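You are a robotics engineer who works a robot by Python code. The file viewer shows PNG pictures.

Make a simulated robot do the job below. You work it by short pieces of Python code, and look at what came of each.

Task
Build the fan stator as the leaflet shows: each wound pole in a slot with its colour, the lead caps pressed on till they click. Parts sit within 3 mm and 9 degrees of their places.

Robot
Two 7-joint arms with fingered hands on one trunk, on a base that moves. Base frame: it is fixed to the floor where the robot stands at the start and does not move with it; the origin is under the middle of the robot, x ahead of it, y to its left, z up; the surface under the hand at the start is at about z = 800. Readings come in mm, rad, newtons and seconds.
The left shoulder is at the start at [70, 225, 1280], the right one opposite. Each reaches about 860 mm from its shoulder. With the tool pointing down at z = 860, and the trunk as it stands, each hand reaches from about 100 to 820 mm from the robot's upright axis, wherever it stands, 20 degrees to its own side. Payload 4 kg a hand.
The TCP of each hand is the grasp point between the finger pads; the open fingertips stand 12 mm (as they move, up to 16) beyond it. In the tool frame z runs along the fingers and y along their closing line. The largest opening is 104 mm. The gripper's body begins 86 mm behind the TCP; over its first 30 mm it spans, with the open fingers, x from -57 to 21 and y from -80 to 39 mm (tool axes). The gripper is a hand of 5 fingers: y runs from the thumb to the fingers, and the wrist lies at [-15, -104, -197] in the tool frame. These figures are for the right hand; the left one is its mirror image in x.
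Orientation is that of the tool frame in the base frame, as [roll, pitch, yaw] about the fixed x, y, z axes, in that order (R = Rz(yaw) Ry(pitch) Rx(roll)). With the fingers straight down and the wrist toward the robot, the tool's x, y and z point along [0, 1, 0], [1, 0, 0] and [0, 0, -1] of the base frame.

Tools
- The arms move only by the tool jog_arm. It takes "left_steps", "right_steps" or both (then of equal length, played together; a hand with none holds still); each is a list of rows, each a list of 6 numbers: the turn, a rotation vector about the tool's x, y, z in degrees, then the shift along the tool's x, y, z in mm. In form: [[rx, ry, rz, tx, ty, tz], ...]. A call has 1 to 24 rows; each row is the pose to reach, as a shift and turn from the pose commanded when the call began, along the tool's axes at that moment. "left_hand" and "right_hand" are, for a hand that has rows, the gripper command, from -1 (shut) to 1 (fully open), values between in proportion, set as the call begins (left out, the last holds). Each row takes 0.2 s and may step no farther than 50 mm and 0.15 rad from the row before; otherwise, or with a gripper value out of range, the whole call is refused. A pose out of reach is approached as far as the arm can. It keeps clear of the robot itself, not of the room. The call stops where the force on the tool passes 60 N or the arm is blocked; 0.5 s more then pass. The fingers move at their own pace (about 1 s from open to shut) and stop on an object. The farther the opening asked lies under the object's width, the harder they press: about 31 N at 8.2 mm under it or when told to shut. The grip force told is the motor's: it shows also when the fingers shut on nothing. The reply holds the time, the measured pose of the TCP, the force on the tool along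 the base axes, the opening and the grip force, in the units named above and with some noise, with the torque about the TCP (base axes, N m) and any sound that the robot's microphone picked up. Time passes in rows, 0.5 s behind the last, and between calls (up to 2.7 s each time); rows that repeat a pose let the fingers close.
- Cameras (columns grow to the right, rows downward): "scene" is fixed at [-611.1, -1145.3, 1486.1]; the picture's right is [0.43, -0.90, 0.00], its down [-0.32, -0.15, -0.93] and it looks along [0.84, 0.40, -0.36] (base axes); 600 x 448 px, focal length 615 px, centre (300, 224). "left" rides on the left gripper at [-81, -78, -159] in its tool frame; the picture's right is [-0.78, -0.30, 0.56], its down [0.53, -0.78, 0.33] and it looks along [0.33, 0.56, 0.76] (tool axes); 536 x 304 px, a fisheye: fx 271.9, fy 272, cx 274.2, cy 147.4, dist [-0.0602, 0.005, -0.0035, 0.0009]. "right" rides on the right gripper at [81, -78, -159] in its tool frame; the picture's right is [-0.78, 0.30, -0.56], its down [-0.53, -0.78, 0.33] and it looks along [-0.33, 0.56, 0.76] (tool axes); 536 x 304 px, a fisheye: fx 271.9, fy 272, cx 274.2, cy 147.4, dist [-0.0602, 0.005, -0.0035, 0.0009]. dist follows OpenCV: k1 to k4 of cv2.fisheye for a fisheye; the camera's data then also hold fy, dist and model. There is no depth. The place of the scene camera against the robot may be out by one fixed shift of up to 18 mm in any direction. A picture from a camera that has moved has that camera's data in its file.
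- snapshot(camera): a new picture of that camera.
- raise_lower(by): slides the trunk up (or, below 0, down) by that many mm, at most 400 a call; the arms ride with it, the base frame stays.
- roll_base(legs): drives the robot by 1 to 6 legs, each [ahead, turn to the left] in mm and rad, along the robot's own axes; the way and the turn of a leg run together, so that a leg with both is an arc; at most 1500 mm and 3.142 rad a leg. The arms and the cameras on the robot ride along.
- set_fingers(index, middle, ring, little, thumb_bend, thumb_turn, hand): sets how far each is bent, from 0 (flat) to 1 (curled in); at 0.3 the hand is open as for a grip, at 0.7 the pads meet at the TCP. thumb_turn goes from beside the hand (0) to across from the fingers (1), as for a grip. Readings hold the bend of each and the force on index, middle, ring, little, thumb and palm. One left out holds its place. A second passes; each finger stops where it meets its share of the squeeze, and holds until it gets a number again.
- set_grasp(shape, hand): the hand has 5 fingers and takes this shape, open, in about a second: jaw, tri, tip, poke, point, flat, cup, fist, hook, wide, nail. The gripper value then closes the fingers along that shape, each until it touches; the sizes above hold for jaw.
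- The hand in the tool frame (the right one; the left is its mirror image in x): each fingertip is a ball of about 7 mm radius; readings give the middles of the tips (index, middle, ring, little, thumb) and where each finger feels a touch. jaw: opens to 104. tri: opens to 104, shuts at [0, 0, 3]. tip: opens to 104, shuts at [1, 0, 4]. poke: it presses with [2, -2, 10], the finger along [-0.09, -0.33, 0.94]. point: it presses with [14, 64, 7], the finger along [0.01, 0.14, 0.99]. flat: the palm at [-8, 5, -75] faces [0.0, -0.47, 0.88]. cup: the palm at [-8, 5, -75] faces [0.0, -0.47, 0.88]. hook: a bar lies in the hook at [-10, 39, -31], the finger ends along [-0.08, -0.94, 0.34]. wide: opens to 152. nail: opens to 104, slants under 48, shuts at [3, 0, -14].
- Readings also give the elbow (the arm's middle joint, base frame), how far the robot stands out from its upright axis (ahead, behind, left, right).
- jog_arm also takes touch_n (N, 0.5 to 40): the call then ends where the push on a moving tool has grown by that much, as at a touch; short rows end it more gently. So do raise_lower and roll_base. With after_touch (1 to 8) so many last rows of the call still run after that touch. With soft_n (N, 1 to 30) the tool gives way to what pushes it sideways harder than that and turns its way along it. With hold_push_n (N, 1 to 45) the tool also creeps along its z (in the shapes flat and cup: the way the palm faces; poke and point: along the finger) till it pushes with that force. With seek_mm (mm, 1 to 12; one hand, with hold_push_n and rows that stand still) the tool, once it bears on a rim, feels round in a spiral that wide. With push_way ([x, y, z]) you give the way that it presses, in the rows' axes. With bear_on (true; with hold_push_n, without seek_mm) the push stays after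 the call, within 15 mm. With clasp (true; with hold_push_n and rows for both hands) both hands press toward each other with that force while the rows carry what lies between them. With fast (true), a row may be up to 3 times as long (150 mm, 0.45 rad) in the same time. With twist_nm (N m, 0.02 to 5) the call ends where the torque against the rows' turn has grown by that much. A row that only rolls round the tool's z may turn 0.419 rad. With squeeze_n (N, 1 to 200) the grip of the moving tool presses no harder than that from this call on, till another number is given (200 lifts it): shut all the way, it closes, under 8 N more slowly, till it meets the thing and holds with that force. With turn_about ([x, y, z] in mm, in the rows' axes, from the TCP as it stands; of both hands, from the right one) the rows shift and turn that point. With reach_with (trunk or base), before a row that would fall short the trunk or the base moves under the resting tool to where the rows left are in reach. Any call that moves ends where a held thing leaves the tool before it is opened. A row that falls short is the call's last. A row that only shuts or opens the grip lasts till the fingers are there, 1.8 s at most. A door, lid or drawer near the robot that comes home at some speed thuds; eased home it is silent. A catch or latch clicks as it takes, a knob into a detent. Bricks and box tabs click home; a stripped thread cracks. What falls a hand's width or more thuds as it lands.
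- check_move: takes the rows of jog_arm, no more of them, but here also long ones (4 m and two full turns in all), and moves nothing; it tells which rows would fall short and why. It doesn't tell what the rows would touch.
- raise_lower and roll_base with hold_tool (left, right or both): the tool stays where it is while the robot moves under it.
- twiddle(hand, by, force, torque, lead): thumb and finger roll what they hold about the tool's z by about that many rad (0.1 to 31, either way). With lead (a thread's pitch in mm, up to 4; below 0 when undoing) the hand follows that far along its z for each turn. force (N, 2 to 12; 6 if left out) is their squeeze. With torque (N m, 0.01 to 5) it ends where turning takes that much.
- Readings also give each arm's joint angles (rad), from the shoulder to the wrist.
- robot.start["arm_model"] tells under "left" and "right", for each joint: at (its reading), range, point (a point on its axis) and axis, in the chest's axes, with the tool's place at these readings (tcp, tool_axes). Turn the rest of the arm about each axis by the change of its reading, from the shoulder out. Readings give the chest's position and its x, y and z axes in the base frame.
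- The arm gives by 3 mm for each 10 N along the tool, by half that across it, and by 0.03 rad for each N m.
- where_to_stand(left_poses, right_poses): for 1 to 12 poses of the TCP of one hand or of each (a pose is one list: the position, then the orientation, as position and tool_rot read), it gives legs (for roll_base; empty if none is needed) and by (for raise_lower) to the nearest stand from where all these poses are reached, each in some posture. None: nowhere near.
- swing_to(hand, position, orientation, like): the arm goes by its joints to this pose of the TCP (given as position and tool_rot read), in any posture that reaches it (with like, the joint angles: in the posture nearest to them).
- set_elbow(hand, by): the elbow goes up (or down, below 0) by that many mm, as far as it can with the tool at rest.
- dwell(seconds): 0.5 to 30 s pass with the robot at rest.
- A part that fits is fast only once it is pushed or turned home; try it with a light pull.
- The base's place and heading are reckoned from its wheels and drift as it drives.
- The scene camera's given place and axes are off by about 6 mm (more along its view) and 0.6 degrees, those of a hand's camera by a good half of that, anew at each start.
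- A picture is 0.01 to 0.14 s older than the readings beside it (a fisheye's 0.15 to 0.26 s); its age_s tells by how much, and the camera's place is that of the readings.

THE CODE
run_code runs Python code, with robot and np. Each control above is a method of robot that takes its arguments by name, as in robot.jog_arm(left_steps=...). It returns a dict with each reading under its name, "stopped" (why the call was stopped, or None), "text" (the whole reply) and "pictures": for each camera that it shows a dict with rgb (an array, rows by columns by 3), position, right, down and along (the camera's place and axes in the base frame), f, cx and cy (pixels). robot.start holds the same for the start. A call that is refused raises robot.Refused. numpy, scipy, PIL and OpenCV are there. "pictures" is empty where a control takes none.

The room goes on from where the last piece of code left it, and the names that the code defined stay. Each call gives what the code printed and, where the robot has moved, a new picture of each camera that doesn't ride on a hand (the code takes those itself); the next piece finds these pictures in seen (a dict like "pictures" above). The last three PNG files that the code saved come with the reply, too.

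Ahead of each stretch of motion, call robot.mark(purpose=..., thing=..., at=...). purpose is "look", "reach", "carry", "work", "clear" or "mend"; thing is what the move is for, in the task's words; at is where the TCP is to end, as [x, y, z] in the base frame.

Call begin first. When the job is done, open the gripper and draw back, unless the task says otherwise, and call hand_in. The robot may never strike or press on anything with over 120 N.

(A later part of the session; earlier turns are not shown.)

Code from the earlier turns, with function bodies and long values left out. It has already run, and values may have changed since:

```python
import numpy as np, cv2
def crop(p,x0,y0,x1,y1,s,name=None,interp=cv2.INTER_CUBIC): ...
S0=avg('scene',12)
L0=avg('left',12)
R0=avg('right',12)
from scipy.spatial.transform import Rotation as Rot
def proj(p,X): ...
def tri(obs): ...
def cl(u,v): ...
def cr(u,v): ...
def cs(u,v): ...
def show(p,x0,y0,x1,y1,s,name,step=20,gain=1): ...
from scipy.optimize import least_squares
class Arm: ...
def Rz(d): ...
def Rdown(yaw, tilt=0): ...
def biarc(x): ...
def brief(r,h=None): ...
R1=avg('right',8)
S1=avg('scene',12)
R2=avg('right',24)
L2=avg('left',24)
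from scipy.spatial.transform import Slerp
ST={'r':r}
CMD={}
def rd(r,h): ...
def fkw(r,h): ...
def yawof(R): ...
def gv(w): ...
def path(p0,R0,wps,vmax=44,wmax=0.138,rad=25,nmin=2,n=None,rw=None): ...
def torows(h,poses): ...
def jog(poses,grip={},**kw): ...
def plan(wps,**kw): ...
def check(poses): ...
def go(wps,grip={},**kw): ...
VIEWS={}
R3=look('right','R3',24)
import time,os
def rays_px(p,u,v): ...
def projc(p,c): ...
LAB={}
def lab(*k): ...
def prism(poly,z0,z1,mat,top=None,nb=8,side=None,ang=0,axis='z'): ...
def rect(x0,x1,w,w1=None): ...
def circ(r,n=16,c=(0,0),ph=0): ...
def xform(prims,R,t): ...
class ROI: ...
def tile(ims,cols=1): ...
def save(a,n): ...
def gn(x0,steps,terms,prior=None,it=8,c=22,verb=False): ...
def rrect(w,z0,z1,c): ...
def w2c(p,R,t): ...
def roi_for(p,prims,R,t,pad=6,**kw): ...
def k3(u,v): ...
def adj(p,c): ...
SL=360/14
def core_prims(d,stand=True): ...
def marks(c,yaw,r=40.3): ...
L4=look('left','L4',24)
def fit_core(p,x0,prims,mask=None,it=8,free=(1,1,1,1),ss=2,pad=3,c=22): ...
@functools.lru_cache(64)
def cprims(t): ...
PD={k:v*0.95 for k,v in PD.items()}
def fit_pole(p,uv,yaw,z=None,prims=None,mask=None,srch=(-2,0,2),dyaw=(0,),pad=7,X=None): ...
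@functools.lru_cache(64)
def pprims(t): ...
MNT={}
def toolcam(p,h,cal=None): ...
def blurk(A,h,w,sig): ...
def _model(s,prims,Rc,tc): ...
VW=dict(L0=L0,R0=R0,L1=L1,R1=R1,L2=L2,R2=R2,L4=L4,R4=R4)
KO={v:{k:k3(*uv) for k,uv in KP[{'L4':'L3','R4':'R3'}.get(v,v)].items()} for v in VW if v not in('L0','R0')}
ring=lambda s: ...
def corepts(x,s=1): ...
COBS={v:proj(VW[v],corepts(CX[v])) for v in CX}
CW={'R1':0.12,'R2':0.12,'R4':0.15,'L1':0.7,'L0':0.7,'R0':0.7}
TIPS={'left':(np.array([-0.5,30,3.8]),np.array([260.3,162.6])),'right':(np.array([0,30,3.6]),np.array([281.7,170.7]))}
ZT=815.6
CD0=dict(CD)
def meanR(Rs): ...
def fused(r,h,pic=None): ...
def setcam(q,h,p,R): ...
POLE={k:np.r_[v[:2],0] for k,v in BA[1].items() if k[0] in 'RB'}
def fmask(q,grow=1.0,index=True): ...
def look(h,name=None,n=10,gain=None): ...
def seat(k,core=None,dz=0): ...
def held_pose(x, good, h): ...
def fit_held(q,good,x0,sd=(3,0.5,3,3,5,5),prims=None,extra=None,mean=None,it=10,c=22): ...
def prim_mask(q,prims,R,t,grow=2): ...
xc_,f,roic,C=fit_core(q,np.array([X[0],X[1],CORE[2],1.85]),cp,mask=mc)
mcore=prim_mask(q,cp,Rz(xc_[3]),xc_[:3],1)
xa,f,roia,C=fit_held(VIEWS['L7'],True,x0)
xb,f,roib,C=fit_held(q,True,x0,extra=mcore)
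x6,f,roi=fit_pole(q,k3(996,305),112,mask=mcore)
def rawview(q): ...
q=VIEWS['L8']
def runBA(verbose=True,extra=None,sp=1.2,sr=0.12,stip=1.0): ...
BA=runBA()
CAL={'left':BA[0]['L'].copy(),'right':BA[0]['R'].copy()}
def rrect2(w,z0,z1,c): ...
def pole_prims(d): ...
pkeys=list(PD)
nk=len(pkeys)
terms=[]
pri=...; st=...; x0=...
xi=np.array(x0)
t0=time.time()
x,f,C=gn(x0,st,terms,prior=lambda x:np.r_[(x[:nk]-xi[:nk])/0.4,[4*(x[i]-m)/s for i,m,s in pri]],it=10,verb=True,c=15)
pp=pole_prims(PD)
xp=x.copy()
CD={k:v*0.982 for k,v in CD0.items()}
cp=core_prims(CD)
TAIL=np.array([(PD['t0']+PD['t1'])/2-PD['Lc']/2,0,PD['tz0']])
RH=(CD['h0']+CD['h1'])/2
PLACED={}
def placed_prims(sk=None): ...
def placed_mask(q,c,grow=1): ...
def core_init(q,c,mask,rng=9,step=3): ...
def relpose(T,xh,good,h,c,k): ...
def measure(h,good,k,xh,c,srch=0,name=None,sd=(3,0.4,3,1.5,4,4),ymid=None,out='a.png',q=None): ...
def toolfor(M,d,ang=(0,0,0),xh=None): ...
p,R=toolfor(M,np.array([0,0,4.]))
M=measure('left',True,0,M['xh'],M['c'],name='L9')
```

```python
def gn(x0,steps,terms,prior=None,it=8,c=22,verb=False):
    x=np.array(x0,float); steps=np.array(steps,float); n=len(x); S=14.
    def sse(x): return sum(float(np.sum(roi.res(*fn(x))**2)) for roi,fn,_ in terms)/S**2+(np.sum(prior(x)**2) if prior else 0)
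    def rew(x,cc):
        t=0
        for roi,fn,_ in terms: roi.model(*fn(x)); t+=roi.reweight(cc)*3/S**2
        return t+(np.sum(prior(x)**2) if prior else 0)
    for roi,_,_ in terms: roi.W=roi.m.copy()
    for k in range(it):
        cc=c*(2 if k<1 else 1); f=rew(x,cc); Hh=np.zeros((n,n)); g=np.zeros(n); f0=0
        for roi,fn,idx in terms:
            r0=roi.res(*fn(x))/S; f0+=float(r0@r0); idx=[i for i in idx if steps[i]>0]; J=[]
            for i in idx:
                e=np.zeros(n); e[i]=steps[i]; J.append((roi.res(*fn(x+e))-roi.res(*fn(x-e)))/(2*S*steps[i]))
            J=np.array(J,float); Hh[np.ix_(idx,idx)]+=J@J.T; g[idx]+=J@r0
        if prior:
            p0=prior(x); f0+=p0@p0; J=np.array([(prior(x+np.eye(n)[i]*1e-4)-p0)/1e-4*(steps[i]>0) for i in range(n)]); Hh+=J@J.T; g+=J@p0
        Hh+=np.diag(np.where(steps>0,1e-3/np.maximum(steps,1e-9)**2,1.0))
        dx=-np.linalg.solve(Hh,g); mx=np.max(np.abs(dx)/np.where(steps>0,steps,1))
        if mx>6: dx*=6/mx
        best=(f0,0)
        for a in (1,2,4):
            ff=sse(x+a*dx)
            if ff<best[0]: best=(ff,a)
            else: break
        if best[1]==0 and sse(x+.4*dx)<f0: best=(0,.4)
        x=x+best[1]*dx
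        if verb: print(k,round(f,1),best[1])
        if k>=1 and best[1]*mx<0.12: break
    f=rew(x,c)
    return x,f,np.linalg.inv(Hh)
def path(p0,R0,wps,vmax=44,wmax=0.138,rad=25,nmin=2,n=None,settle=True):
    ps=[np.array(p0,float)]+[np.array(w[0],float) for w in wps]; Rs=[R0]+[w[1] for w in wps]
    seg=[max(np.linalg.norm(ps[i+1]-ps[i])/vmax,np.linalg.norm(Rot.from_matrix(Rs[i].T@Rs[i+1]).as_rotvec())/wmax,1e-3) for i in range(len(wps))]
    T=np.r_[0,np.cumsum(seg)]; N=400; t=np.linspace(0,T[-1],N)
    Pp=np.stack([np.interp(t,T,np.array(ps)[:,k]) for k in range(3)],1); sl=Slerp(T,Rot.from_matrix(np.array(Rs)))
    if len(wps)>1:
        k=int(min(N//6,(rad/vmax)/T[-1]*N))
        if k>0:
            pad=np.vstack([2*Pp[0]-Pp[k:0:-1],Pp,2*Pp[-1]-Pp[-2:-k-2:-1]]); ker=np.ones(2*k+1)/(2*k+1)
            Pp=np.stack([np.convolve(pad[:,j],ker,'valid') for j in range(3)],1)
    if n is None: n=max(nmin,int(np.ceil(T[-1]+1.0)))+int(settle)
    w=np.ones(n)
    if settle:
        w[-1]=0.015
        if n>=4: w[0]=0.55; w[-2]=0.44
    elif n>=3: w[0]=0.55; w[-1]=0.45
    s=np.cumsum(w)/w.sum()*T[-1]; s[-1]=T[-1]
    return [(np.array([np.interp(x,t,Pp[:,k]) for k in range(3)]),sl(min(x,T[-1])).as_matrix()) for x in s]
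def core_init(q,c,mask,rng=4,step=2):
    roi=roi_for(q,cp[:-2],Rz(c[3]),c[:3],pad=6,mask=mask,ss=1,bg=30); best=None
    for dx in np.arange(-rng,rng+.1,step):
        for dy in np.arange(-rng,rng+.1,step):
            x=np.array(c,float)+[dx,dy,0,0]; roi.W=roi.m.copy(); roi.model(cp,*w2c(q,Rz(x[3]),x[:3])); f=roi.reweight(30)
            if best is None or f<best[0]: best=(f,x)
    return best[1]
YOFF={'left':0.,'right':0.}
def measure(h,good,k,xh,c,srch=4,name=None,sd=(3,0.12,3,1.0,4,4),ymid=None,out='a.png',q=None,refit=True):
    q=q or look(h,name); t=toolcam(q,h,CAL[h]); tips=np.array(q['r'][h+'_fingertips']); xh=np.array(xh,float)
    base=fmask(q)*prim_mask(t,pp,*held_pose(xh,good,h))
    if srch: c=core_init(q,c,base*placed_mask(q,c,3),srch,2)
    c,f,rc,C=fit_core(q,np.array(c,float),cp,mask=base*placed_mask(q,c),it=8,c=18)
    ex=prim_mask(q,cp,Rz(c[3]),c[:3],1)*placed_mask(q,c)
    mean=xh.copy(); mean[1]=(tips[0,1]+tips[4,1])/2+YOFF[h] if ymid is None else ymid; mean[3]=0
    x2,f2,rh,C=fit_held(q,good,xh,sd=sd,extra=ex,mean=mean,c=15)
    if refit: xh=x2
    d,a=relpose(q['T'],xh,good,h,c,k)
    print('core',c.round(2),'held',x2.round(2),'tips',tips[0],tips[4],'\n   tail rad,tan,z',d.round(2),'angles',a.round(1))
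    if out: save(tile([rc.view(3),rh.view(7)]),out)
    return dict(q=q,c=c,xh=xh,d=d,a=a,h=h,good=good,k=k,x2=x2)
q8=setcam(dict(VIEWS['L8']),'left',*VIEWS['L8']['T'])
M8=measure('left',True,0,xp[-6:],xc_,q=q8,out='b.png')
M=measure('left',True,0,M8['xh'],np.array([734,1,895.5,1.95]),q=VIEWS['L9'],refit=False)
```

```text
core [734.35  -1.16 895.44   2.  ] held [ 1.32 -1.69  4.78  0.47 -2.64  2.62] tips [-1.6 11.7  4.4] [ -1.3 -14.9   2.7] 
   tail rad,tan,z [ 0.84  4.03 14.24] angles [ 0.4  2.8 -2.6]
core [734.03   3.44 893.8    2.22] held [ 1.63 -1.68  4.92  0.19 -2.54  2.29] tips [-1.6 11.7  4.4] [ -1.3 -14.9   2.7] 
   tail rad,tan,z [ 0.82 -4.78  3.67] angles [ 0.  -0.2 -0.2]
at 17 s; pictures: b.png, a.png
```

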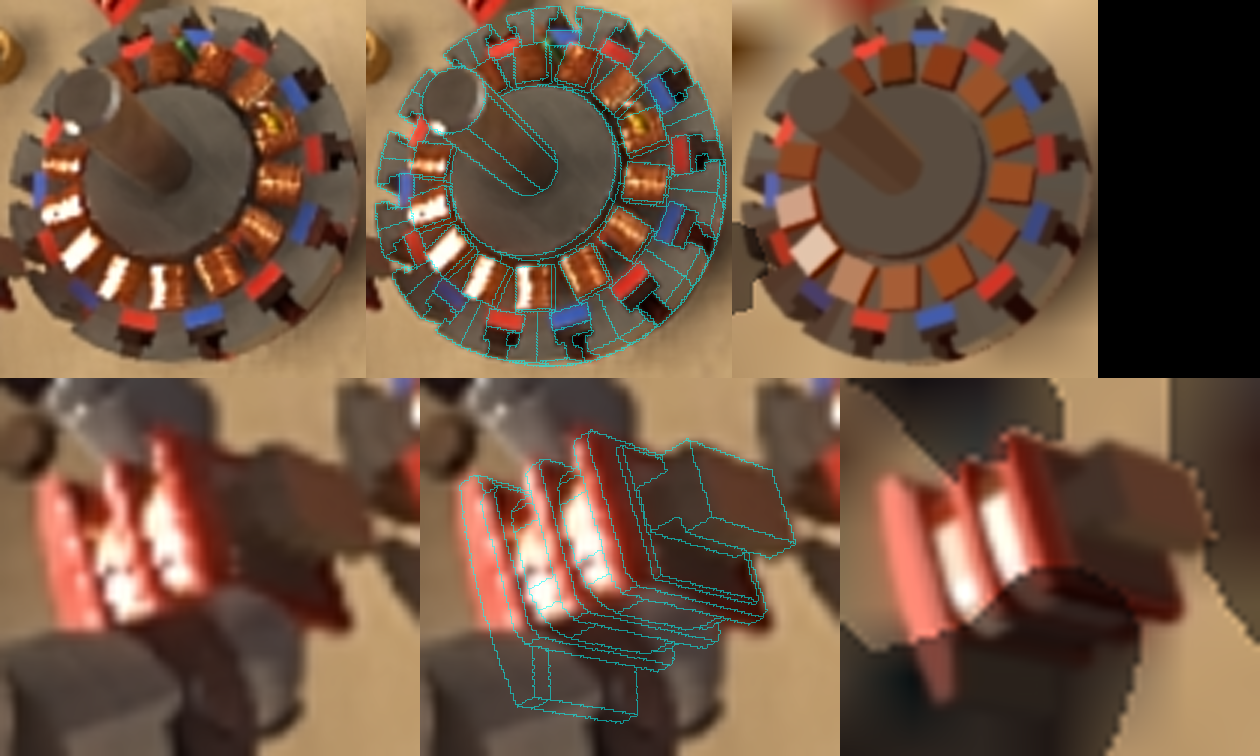

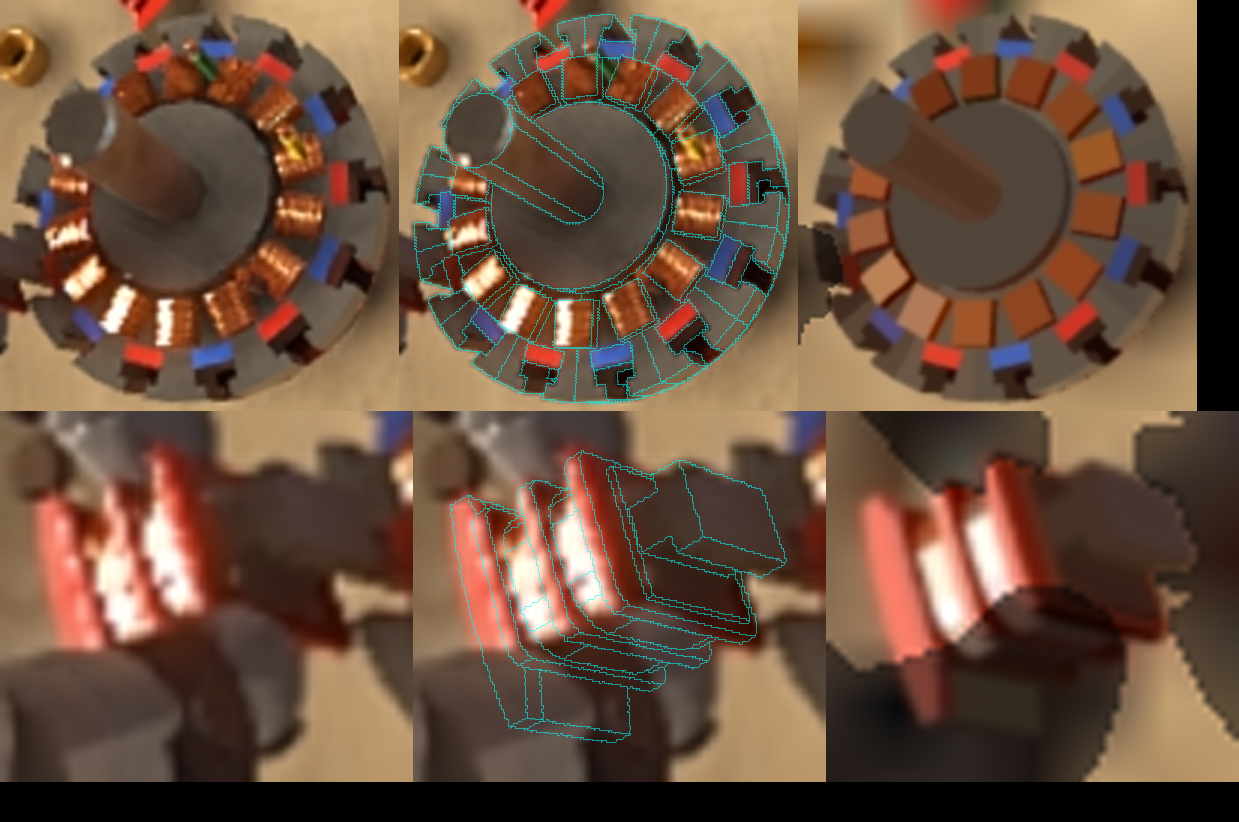

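```python
p,R=toolfor(M,np.array([0,0,4.]))
robot.mark(purpose='carry',thing='red wound pole',at=p.round(1).tolist())
r=go({'left':[(p,R)]},vmax=10,nmin=1)
M=measure('left',True,0,M['xh'],M['c'],name='L10',refit=False,srch=2)
show(M['q'],240,150,340,240,10,'c.png',10,gain=1.6)
```

```text
L at [788.9   3.3 916.1] d [ 1.3 -0.5 -0.7] dfk [ 0.3  0.5 -1.8] dR [ 0.06 -0.35 -0.22] F [0.0, 0.0, -0.9] w 12.9 g 19.8
  t 17.9 stop None chest z 1159.7 {'left_touch': [[-1.8, 8.6, 4.8], None, None, None, [-3.9, -10.7, 3.1]], "left joints allow a turn about the tool's z of": [2.618, -1.571]}
core [732.9    3.59 896.4    1.96] held [ 0.99 -2.11  4.86 -0.32 -3.78 -0.63] tips [-1.6 11.7  4.4] [ -2.2 -15.9   3. ] 
   tail rad,tan,z [1.51 0.43 0.87] angles [ 0.  -0.2  0.1]
at 18 s; pictures: scene, a.png, c.png
```

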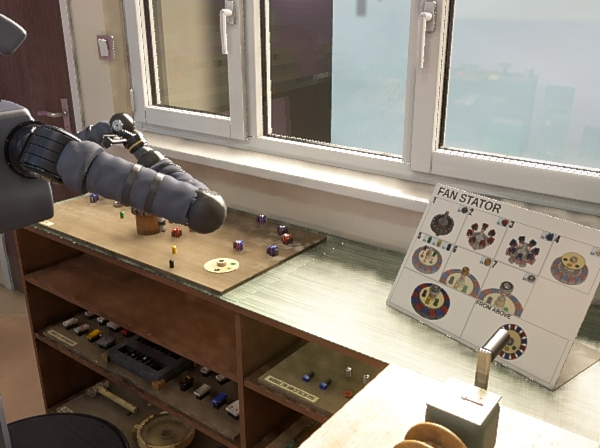

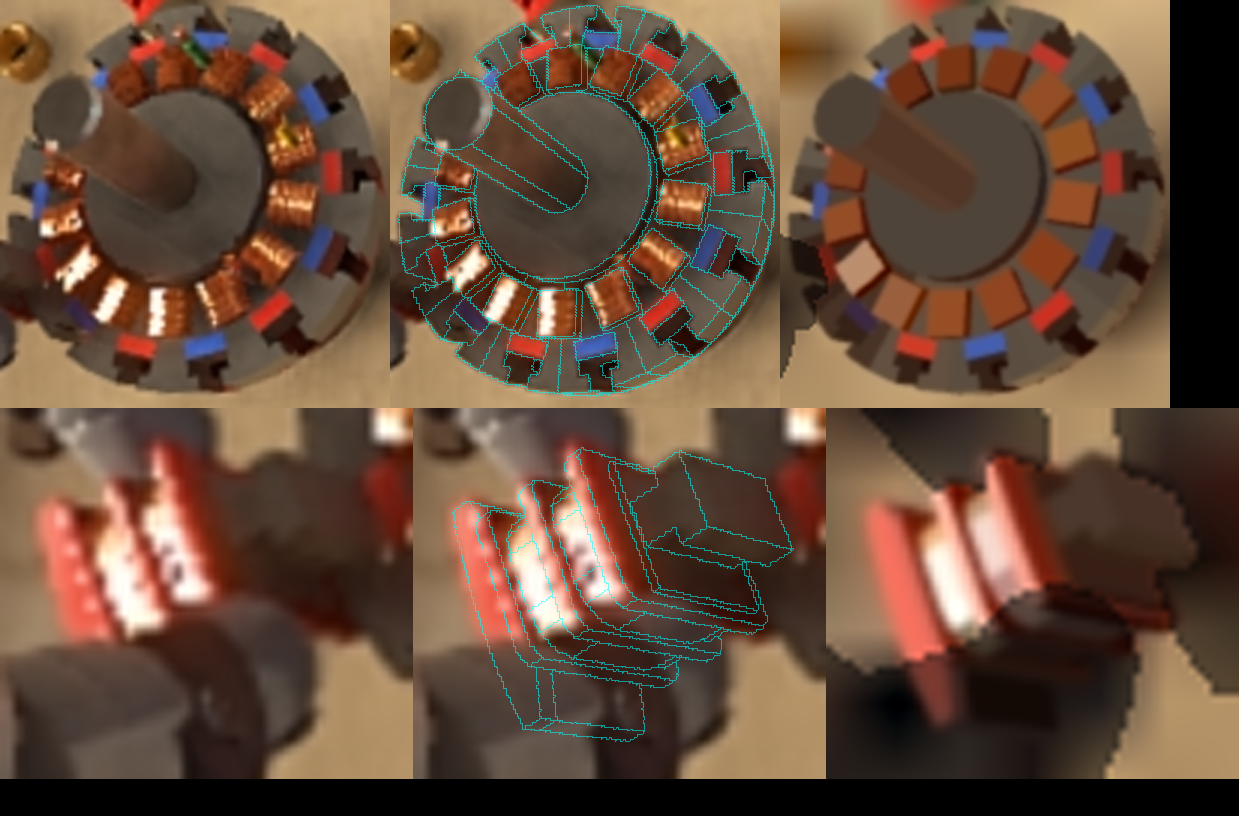

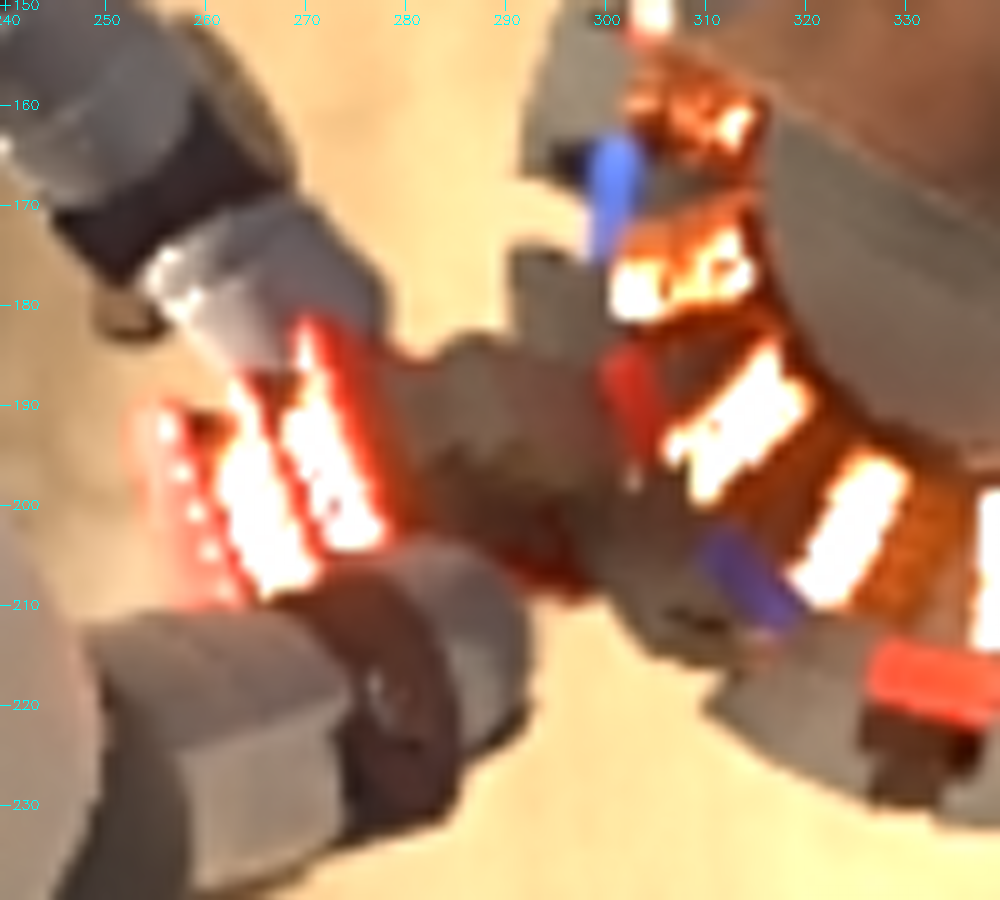

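```python
def overlay(M,name='c.png',xh=None,half=30,z=12,gam=0.55):
    q=M['q']; h=M['h']; c=M['c']; xh=M['xh'] if xh is None else xh; Rh,thd=held_pose(xh,M['good'],h); p,R=q['T']; Rw=R@Rh; tw=p+R@thd; A=Rz(c[3]+M['k']*SL)
    ctr=proj(q,c[:3]+A@[RH+6,0,4]); x0,y0=(ctr-half).astype(int); x1,y1=x0+2*half,y0+2*half
    im=crop(dict(rgb=255*(np.clip(q['rgb'],0,255)/255)**gam),x0,y0,x1,y1,z); im2=im.copy()
    def poly(P,col):
        uv=(proj(q,np.array(P))-[x0,y0]+.5)*z; cv2.polylines(im2,[(uv*16).astype(np.int32)],True,col,1,cv2.LINE_AA,4)
    T=lambda a,b,w,n,e:[(a,-w/2),(b,-w/2),(b,-n/2),(e,-n/2),(e,n/2),(b,n/2),(b,w/2),(a,w/2)]
    poly([c[:3]+A@[x,y,0] for x,y in T(CD['h0'],CD['h1'],CD['hw'],CD['nw'],CD['R'])],(0,255,0))
    o=-PD['Lc']/2
    for zz in (PD['tz0'],PD['tz1']): poly([tw+Rw@[x+o,y,zz] for x,y in T(PD['t0'],PD['t1'],PD['tw'],PD['nw'],-PD['pt'])],(0,255,255))
    for xx in (0,PD['Lc']): poly([tw+Rw@[o+xx,y*PD['W']/2,zz] for y,zz in ((-1,0),(1,0),(1,PD['H']),(-1,PD['H']))],(255,255,0))
    save(np.hstack([im,im2]),name)
M['q']=setcam(dict(look('left',n=30)),'left',*CMD['left'])
print(relpose(M['q']['T'],M['x2'],True,'left',M['c'],0))
overlay(M,xh=M['x2'])
print(ST['r']['left_ft_torque'])
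```

```text
(array([ 0.9130007 , -0.15979669,  1.05574204]), array([-0.8931812 ,  0.93520812,  3.31186256]))
[-0.01, 0.03, -0.01]
at 18 s; pictures: c.png
```

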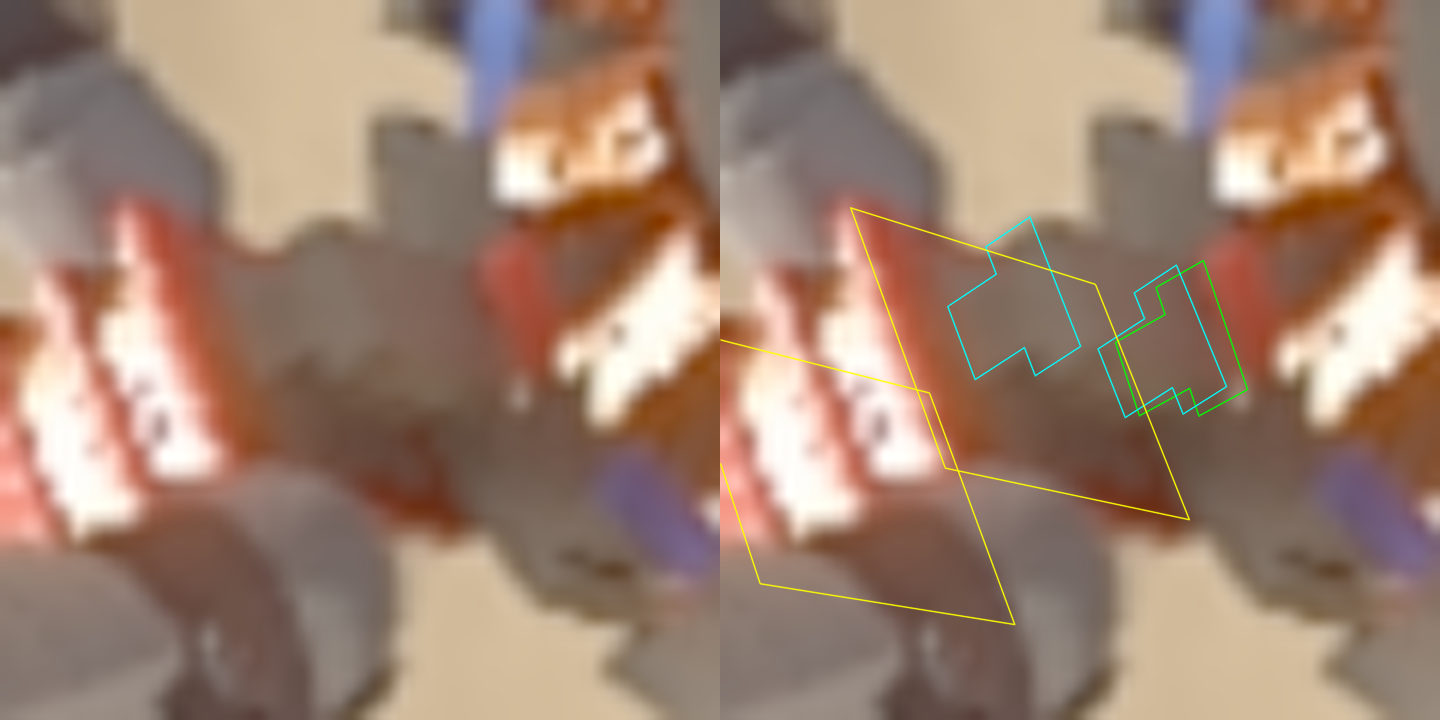

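```python
M['xh']=M['x2']
def descend(M,d0,z0,z1,step=1.5,touch=2.5,ang=(0,0,0),**kw):
    zs=np.linspace(z0,z1,int(np.ceil((z0-z1)/step))+1)
    ps=[toolfor(M,np.array([d0[0],d0[1],z]),ang) for z in zs]
    r=jog({M['h']:ps},touch_n=touch,**kw); h=M['h']; print('  torque',r[h+'_ft_torque'],'tips',r[h+'_fingertips'][0],r[h+'_fingertips'][4]); return r,ps
robot.mark(purpose='carry',thing='red wound pole',at=toolfor(M,np.array([0,0,-16.]))[0].round(1).tolist())
c0=CMD['left']
r,ps=descend(M,(-0.1,0.1),1.5,-8,step=1.0)
print(r['text'][:300]); print(c0[0],ps[0][0],ps[-1][0])
M2=measure('left',True,0,M['xh'],M['c'],name='L11',srch=2)
overlay(M2)
```

```text
L at [786.6   3.7 914.3] d [0.1 0.3 6.8] dfk [0.2 0.2 6.8] dR [-0.09  0.34  0.45] F [1.5, 0.6, 0.4] w 12.8 g 20.4
  t 19.5 stop stopped in row 6 (left hand): the force on the tool changed by as much as was asked; the commanded pose now lies on the row's line, as far along as the tool got chest z 1159.6 {'left_touch': [[-1.6, 9.7, 3.7], None, None, None, [-1.8, -11.0, 3.2]], "left joints allow a turn about the tool's z of": [2.618, -3.142], 'stopped in row 6 (left hand)': "the force on the tool changed by as much as was asked; the commanded pose now lies on the row's line, as far along as the tool got"}
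  torque [0.04, -0.04, -0.01] tips [-1.6, 11.7, 4.4] [-2.1, -15.8, 3.4]
time: 19.5
left_position: [786.6, 3.7, 914.3]
left_tool_rot: [-3.137, -0.06, 0.031]
left_contact_force: [1.5, 0.6, 0.4]
left_ft_torque: [0.04, -0.04, -0.01]
left_width: 12.8
left_grip_force: 20.4
left_shape: tip
left_bend: [0.65, 1.0, 1.0, 1.0, 0.64, 1.0]
left_finger forces: [18.9, 0.0, 0.0, 0.1, 19
[787.91790593   4.20668625 916.34969863] [786.5284503    3.39682281 916.97368147] [786.5284503    3.39682281 907.47368147]
core [733.26   5.33 895.92   1.96] held [ 1.48 -2.07  5.36 -0.93 -1.36 -0.88] tips [-1.6 11.7  4.4] [ -2.1 -15.8   3.4] 
   tail rad,tan,z [ 0.65 -1.38 -1.87] angles [-0.7 -2.1  0.6]
at 20 s; pictures: scene, a.png, c.png
```

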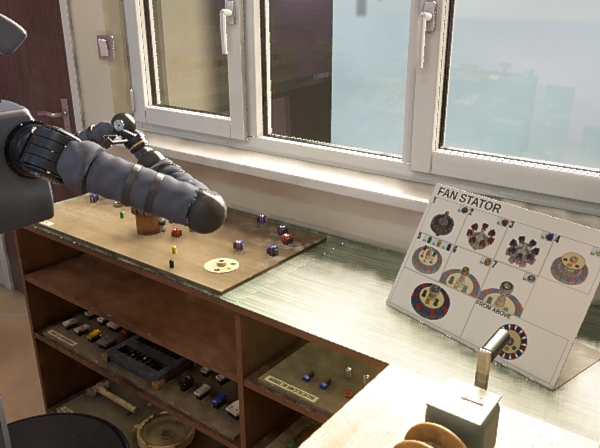

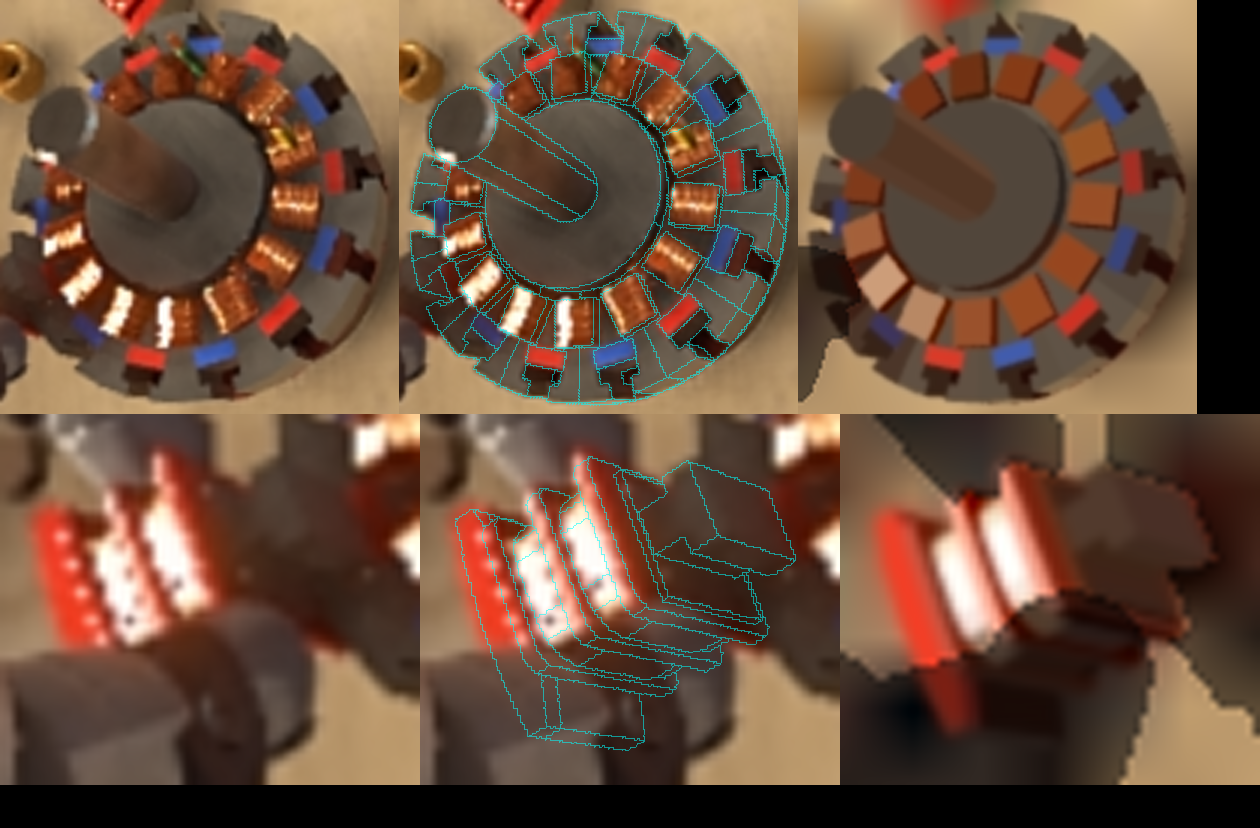

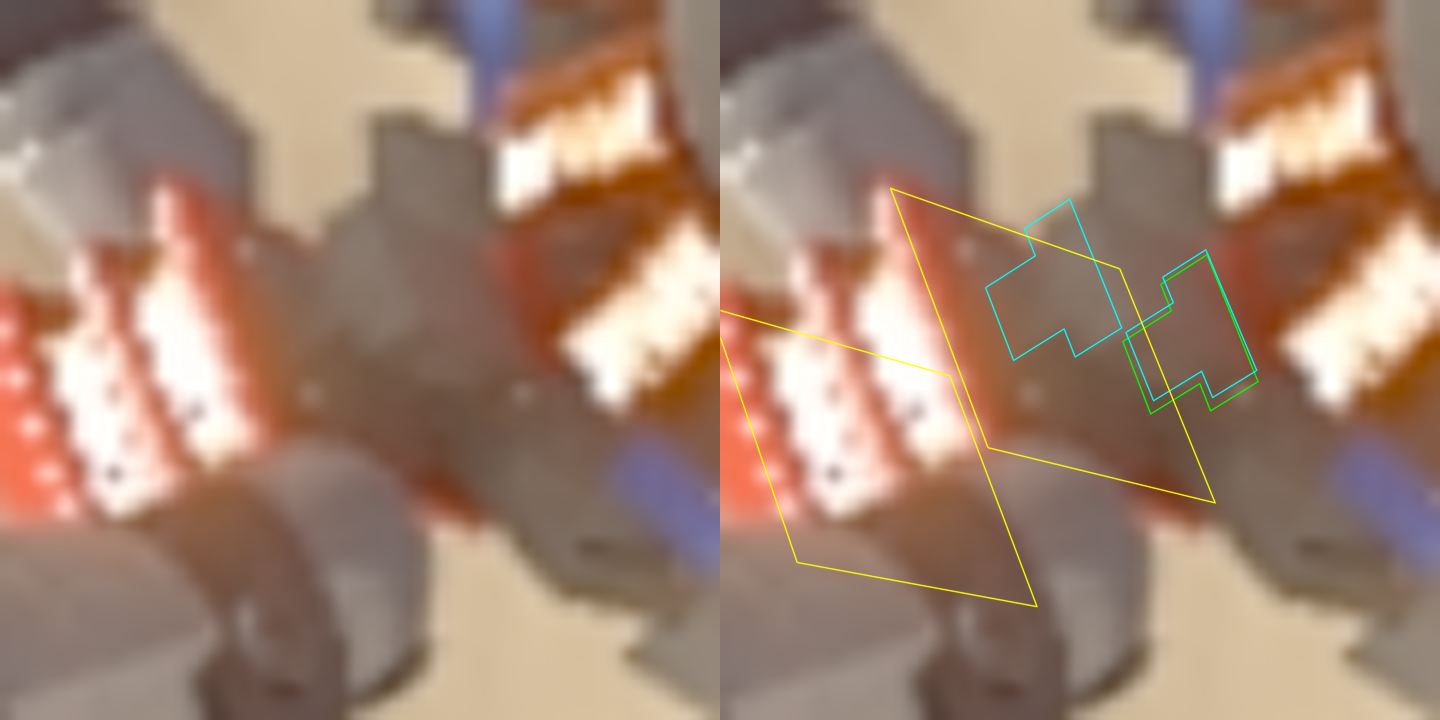

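```python
def seek(h,push=4,mm=2.0,rows=2,**kw):
    p,R=CMD[h]; r=jog({h:[(p,R)]*rows},hold_push_n=push,seek_mm=mm,push_way=(R.T@[0,0,-1]).tolist(),**kw)
    print('  sank',(p-rd(r,h)[0]).round(1),'torque',r[h+'_ft_torque'],'tips',r[h+'_fingertips'][0],r[h+'_fingertips'][4]); return r
robot.mark(purpose='work',thing='red wound pole',at=(CMD['left'][0]-[0,0,15]).round(1).tolist())
r=seek('left',4,2)
print(r['text'][:400])
M3=measure('left',True,0,M2['xh'],M2['c'],name='L12',srch=2)
overlay(M3)
```

```text
L at [788.5   3.3 897.5] d [  1.8  -0.7 -16.6] dfk [  1.5  -1.3 -17.2] dR [-0.62  1.41 -0.06] F [0.6, -0.1, 1.1] w 12.7 g 19.9
  t 25.2 stop stopped in row 2 (left hand): it sank and bears again, or is held from two sides; the commanded pose is now the measured one chest z 1159.6 {'left_mean force': [1.39, -0.29, 1.26], 'left_touch': [[-2.0, 9.3, 3.8], None, None, None, [-1.4, -10.9, 3.7]], 'right_mean force': [0.08, 0.07, 0.06], "left joints allow a turn about the tool's z of": [2.618, -1.745], 'the left tool went since the first touch': [1.1, -0.8, -15.2], 'stopped in row 2 (left hand)': 'it sank and bears again, or is held from two sides; the commanded pose is now the measured one'}
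  sank [-1.8  0.7 16.6] torque [0.02, 0.0, 0.02] tips [-1.6, 11.7, 4.4] [-2.1, -15.8, 3.4]
time: 25.2
left_position: [788.5, 3.3, 897.5]
left_tool_rot: [3.136, -0.036, 0.03]
left_contact_force: [0.6, -0.1, 1.1]
left_mean force: [1.39, -0.29, 1.26]
left_ft_torque: [0.02, 0.0, 0.02]
left_width: 12.7
left_grip_force: 19.9
left_shape: tip
left_bend: [0.66, 1.0, 1.0, 1.0, 0.63, 1.0]
left_finger forces: [18.7, 0.0, 0.0, 0.0, 18.8, 0.1]
left_fingertips: [[-1.6, 11.7, 4.4], [9.4, -2.7, -57.9], 
core [733.12   5.3  895.87   1.95] held [ 1.74 -2.07  5.61 -0.95 -1.39 -1.02] tips [-1.6 11.7  4.4] [ -2.1 -15.8   3.4] 
   tail rad,tan,z [  2.26  -2.21 -18.71] angles [-1.3 -0.7  0.7]
at 25 s; pictures: scene, a.png, c.png
```

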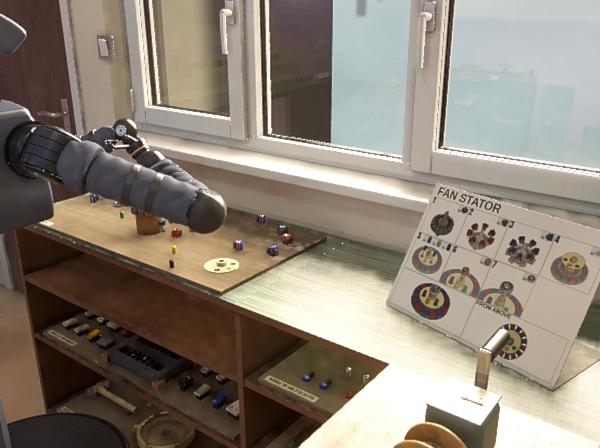

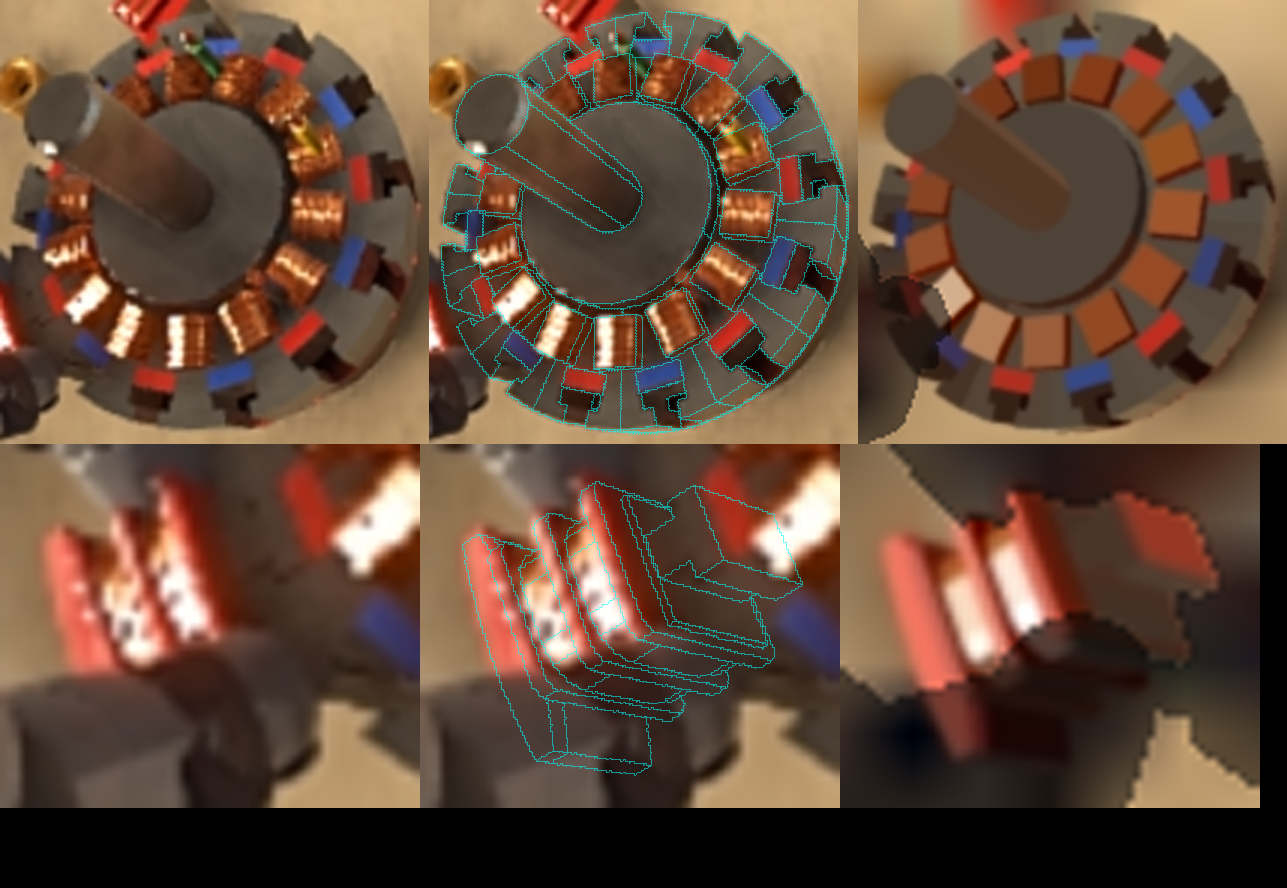

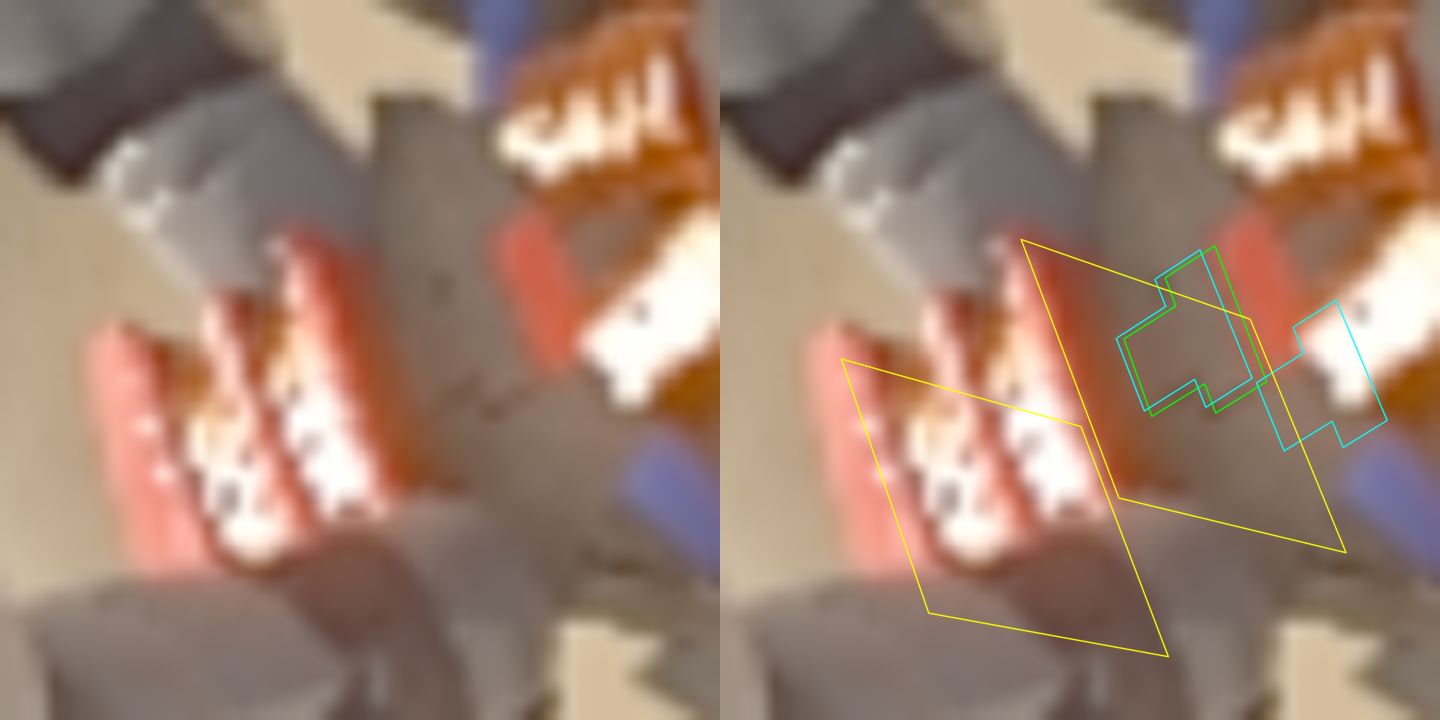

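```python
PLACED[0]=0.
def shift_depth(h,d):
    t=toolcam(L4,h,CAL[h]); u=np.array([0,-2,8.])-t['position']; u/=np.linalg.norm(u); CAL[h]=CAL[h].copy(); CAL[h][3:6]+=MNT[h][1]@(u*d)
shift_depth('left',4.0); print(CAL)
CORE=np.array([733.0,4.0,895.0,1.95])
def slotpos(k,z=925): return np.r_[(CORE[:3]+Rz(CORE[3]+k*SL)@[55,0,0])[:2],z]
def slotyaw(h,k,good): return CORE[3]+k*SL+(-90 if (h=='left')==good else 90)
def chk(h,seq,verb=True):
    # seq: list of (pos,yaw[,tilt]); yaws are followed without wrapping
    y=yawof(CMD[h][1]) if 'yaw_'+h not in ST else ST['yaw_'+h]; p=CMD[h][0]; ps=[]; marks_=[]
    for s in seq:
        n=max(1,int(np.ceil(abs(s[1]-y)/45)))
        for i in range(1,n+1): ps.append((p+(np.array(s[0])-p)*i/n,Rdown(y+(s[1]-y)*i/n,s[2] if len(s)>2 else 0)))
        p=np.array(s[0],float); y=s[1]; marks_.append(len(ps))
    t=robot.check_move(**{h+'_steps':torows(h,ps)})['text']; t='\n'.join(l for l in t.split('\n') if 'fingertips at' not in l)
    if verb: print(h,marks_,t[:600],'\n')
    return t
P3=lambda n,z:np.r_[POLE[n][:2],z]
up=(CMD['left'][0]+[0,0,50],-88)
chk('left',[up,(P3('R3',900),-99.5),(P3('R3',838),-99.5),(P3('R3',930),-99.5),(slotpos(12,990),-140),(slotpos(12,900),-140)])
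chk('left',[up,(P3('R4',900),-16),(P3('R4',838),-16),(P3('R4',930),-16),(slotpos(4),15),(slotpos(4,900),15)])
chk('left',[up,(P3('R2',900),49),(P3('R2',838),49),(P3('R2',930),49),(slotpos(6),66),(slotpos(6,900),66)])
chk('left',[up,(P3('R3',900),80),(P3('R3',838),80)])
chk('right',[(P3('R6',880),22),(P3('R6',838),22),(P3('R6',900),22),([820,-415,900],-70),([820,-415,838],-70)])
chk('right',[([720,-200,930],0),([720,-200,930],-90),([720,-200,930],-180)])
chk('right',[([720,-200,930],0),([720,-200,930],45),([720,-200,930],90)])
```

```text
{'left': array([ 0.10628389, -0.14944159,  0.02517602,  5.49960987,  2.10083833,  4.70571616]), 'right': array([-0.18606903,  0.07877062, -0.21813833,  0.04001933, -3.7986511 ,  0.03795382])}
left [1, 2, 3, 4, 5, 6] every row is in reach 

left [1, 3, 4, 5, 6, 7] every row is in reach 

left [1, 5, 6, 7, 8, 9] every row is in reach 

left [1, 5, 6] every row is in reach 

right [1, 2, 3, 6, 7] every row is in reach 

right [1, 3, 5] right hand would fall short: row 5 (row 5: joint 7 at its end (1 is at the shoulder); short by 1.0 mm and 2.513 rad; another posture of the arm reaches the last pose; with reach_with the robot looks for a place from which the rows are in reach) 

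right [1, 2, 3] right hand would fall short: row 2, 3 (row 2: joint 7 at its end (1 is at the shoulder); short by 1.0 mm and 0.175 rad; another posture of the arm reaches the last pose; with reach_with the robot looks for a place from which the rows are in reach)
at 25 s; pictures: scene
```

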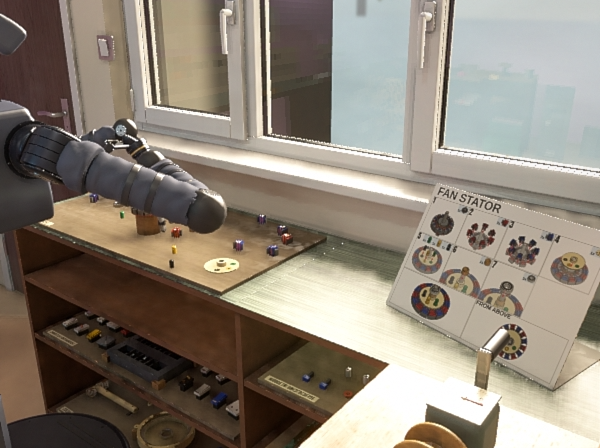

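```python
def calv(p,h): return adj(p,CAL[h])
ims=[]
q=VIEWS['L8']
for n,p,uv,yaws in [('B5',q,k3(640,147),(-110,)),('R7',q,k3(692,66),(-160,)),('B6',q,k3(838,45),(-70,)),('B4',calv(R1,'right'),k3(798,428),(-66,)),('B5',calv(R1,'right'),k3(905,561),(-110,)),('B6',calv(R0,'right'),cr(1098,834),(-70,)),('B6',calv(L0,'left'),cl(1293,78),(-70,))]:
    x,f,roi=fit_pole(p,uv,yaws[0],srch=(-3,0,3),dyaw=(-36,-24,-12,0,12,24,36),pad=5); print(n,x.round(1),round(f)); ims.append(roi.view(7)[:,:roi.w*14])
save(tile(ims,3),'a.png')
# scene camera: fit its small error to the known poles
SO=dict(R1=(366,143),R2=(536,106),R3=(436,86),R4=(498,80),B1=(376,102),B2=(580,64),R5=(836,138),B3=(875,184))
sol=least_squares(lambda c:np.r_[c[:3]/0.6,c[3:]/10,np.concatenate([(proj(adj(S0,c),np.r_[BA[1][k][:2],ZT+24])-cs(*SO[k]))/0.6 for k in SO]),np.concatenate([(proj(adj(S0,c),BA[1][k])-cs(*uv))/0.5 for k,uv in dict(y=(697,304),s=(772,228),g=(488,168),d1=(729,180),d2=(792,198)).items()])],np.zeros(6)); SCAL=sol.x; print(SCAL,sol.cost)
SC=adj(S1,SCAL); ims=[]
for n,uv,y0 in [('B4',(1047,186),-66),('B5',(1130,231),-110),('R7',(1149,263),-160),('B6',(956,289),-70),('B7',(1090,310),60)]:
    x,f,roi=fit_pole(SC,cs(*uv),y0,srch=(-6,-3,0,3,6),dyaw=np.arange(-60,61,15),pad=4); print(n,x.round(1),round(f)); ims.append(roi.view(12)[:,:roi.w*24]); POLE[n]=x
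save(tile(ims,2),'b.png')
```

```text
B5 [ 870.7 -368.  -159. ] 451
R7 [ 818.4 -407.7 -174.7] 606
B6 [ 727.7 -316.4  -60.7] 2663
B4 [ 936.2 -265.1  -65.1] 182
B5 [ 874.4 -366.4 -109. ] 100
B6 [ 723.4 -313.8  -60.5] 541
B6 [ 721.2 -313.4 -106.7] 1399
[-0.33031905  0.34625497  0.04639673  3.68760889  9.75677708 -9.30200257] 12.048331767468285
B4 [ 933.7 -265.6  -53.7] 468
B5 [ 861.  -380.   -96.6] 1206
R7 [ 822.9 -409.8 -100.5] 826
B6 [ 723.6 -310.   -45.3] 502
B7 [ 729.9 -416.9   72.9] 696
at 25 s; pictures: a.png, b.png
```

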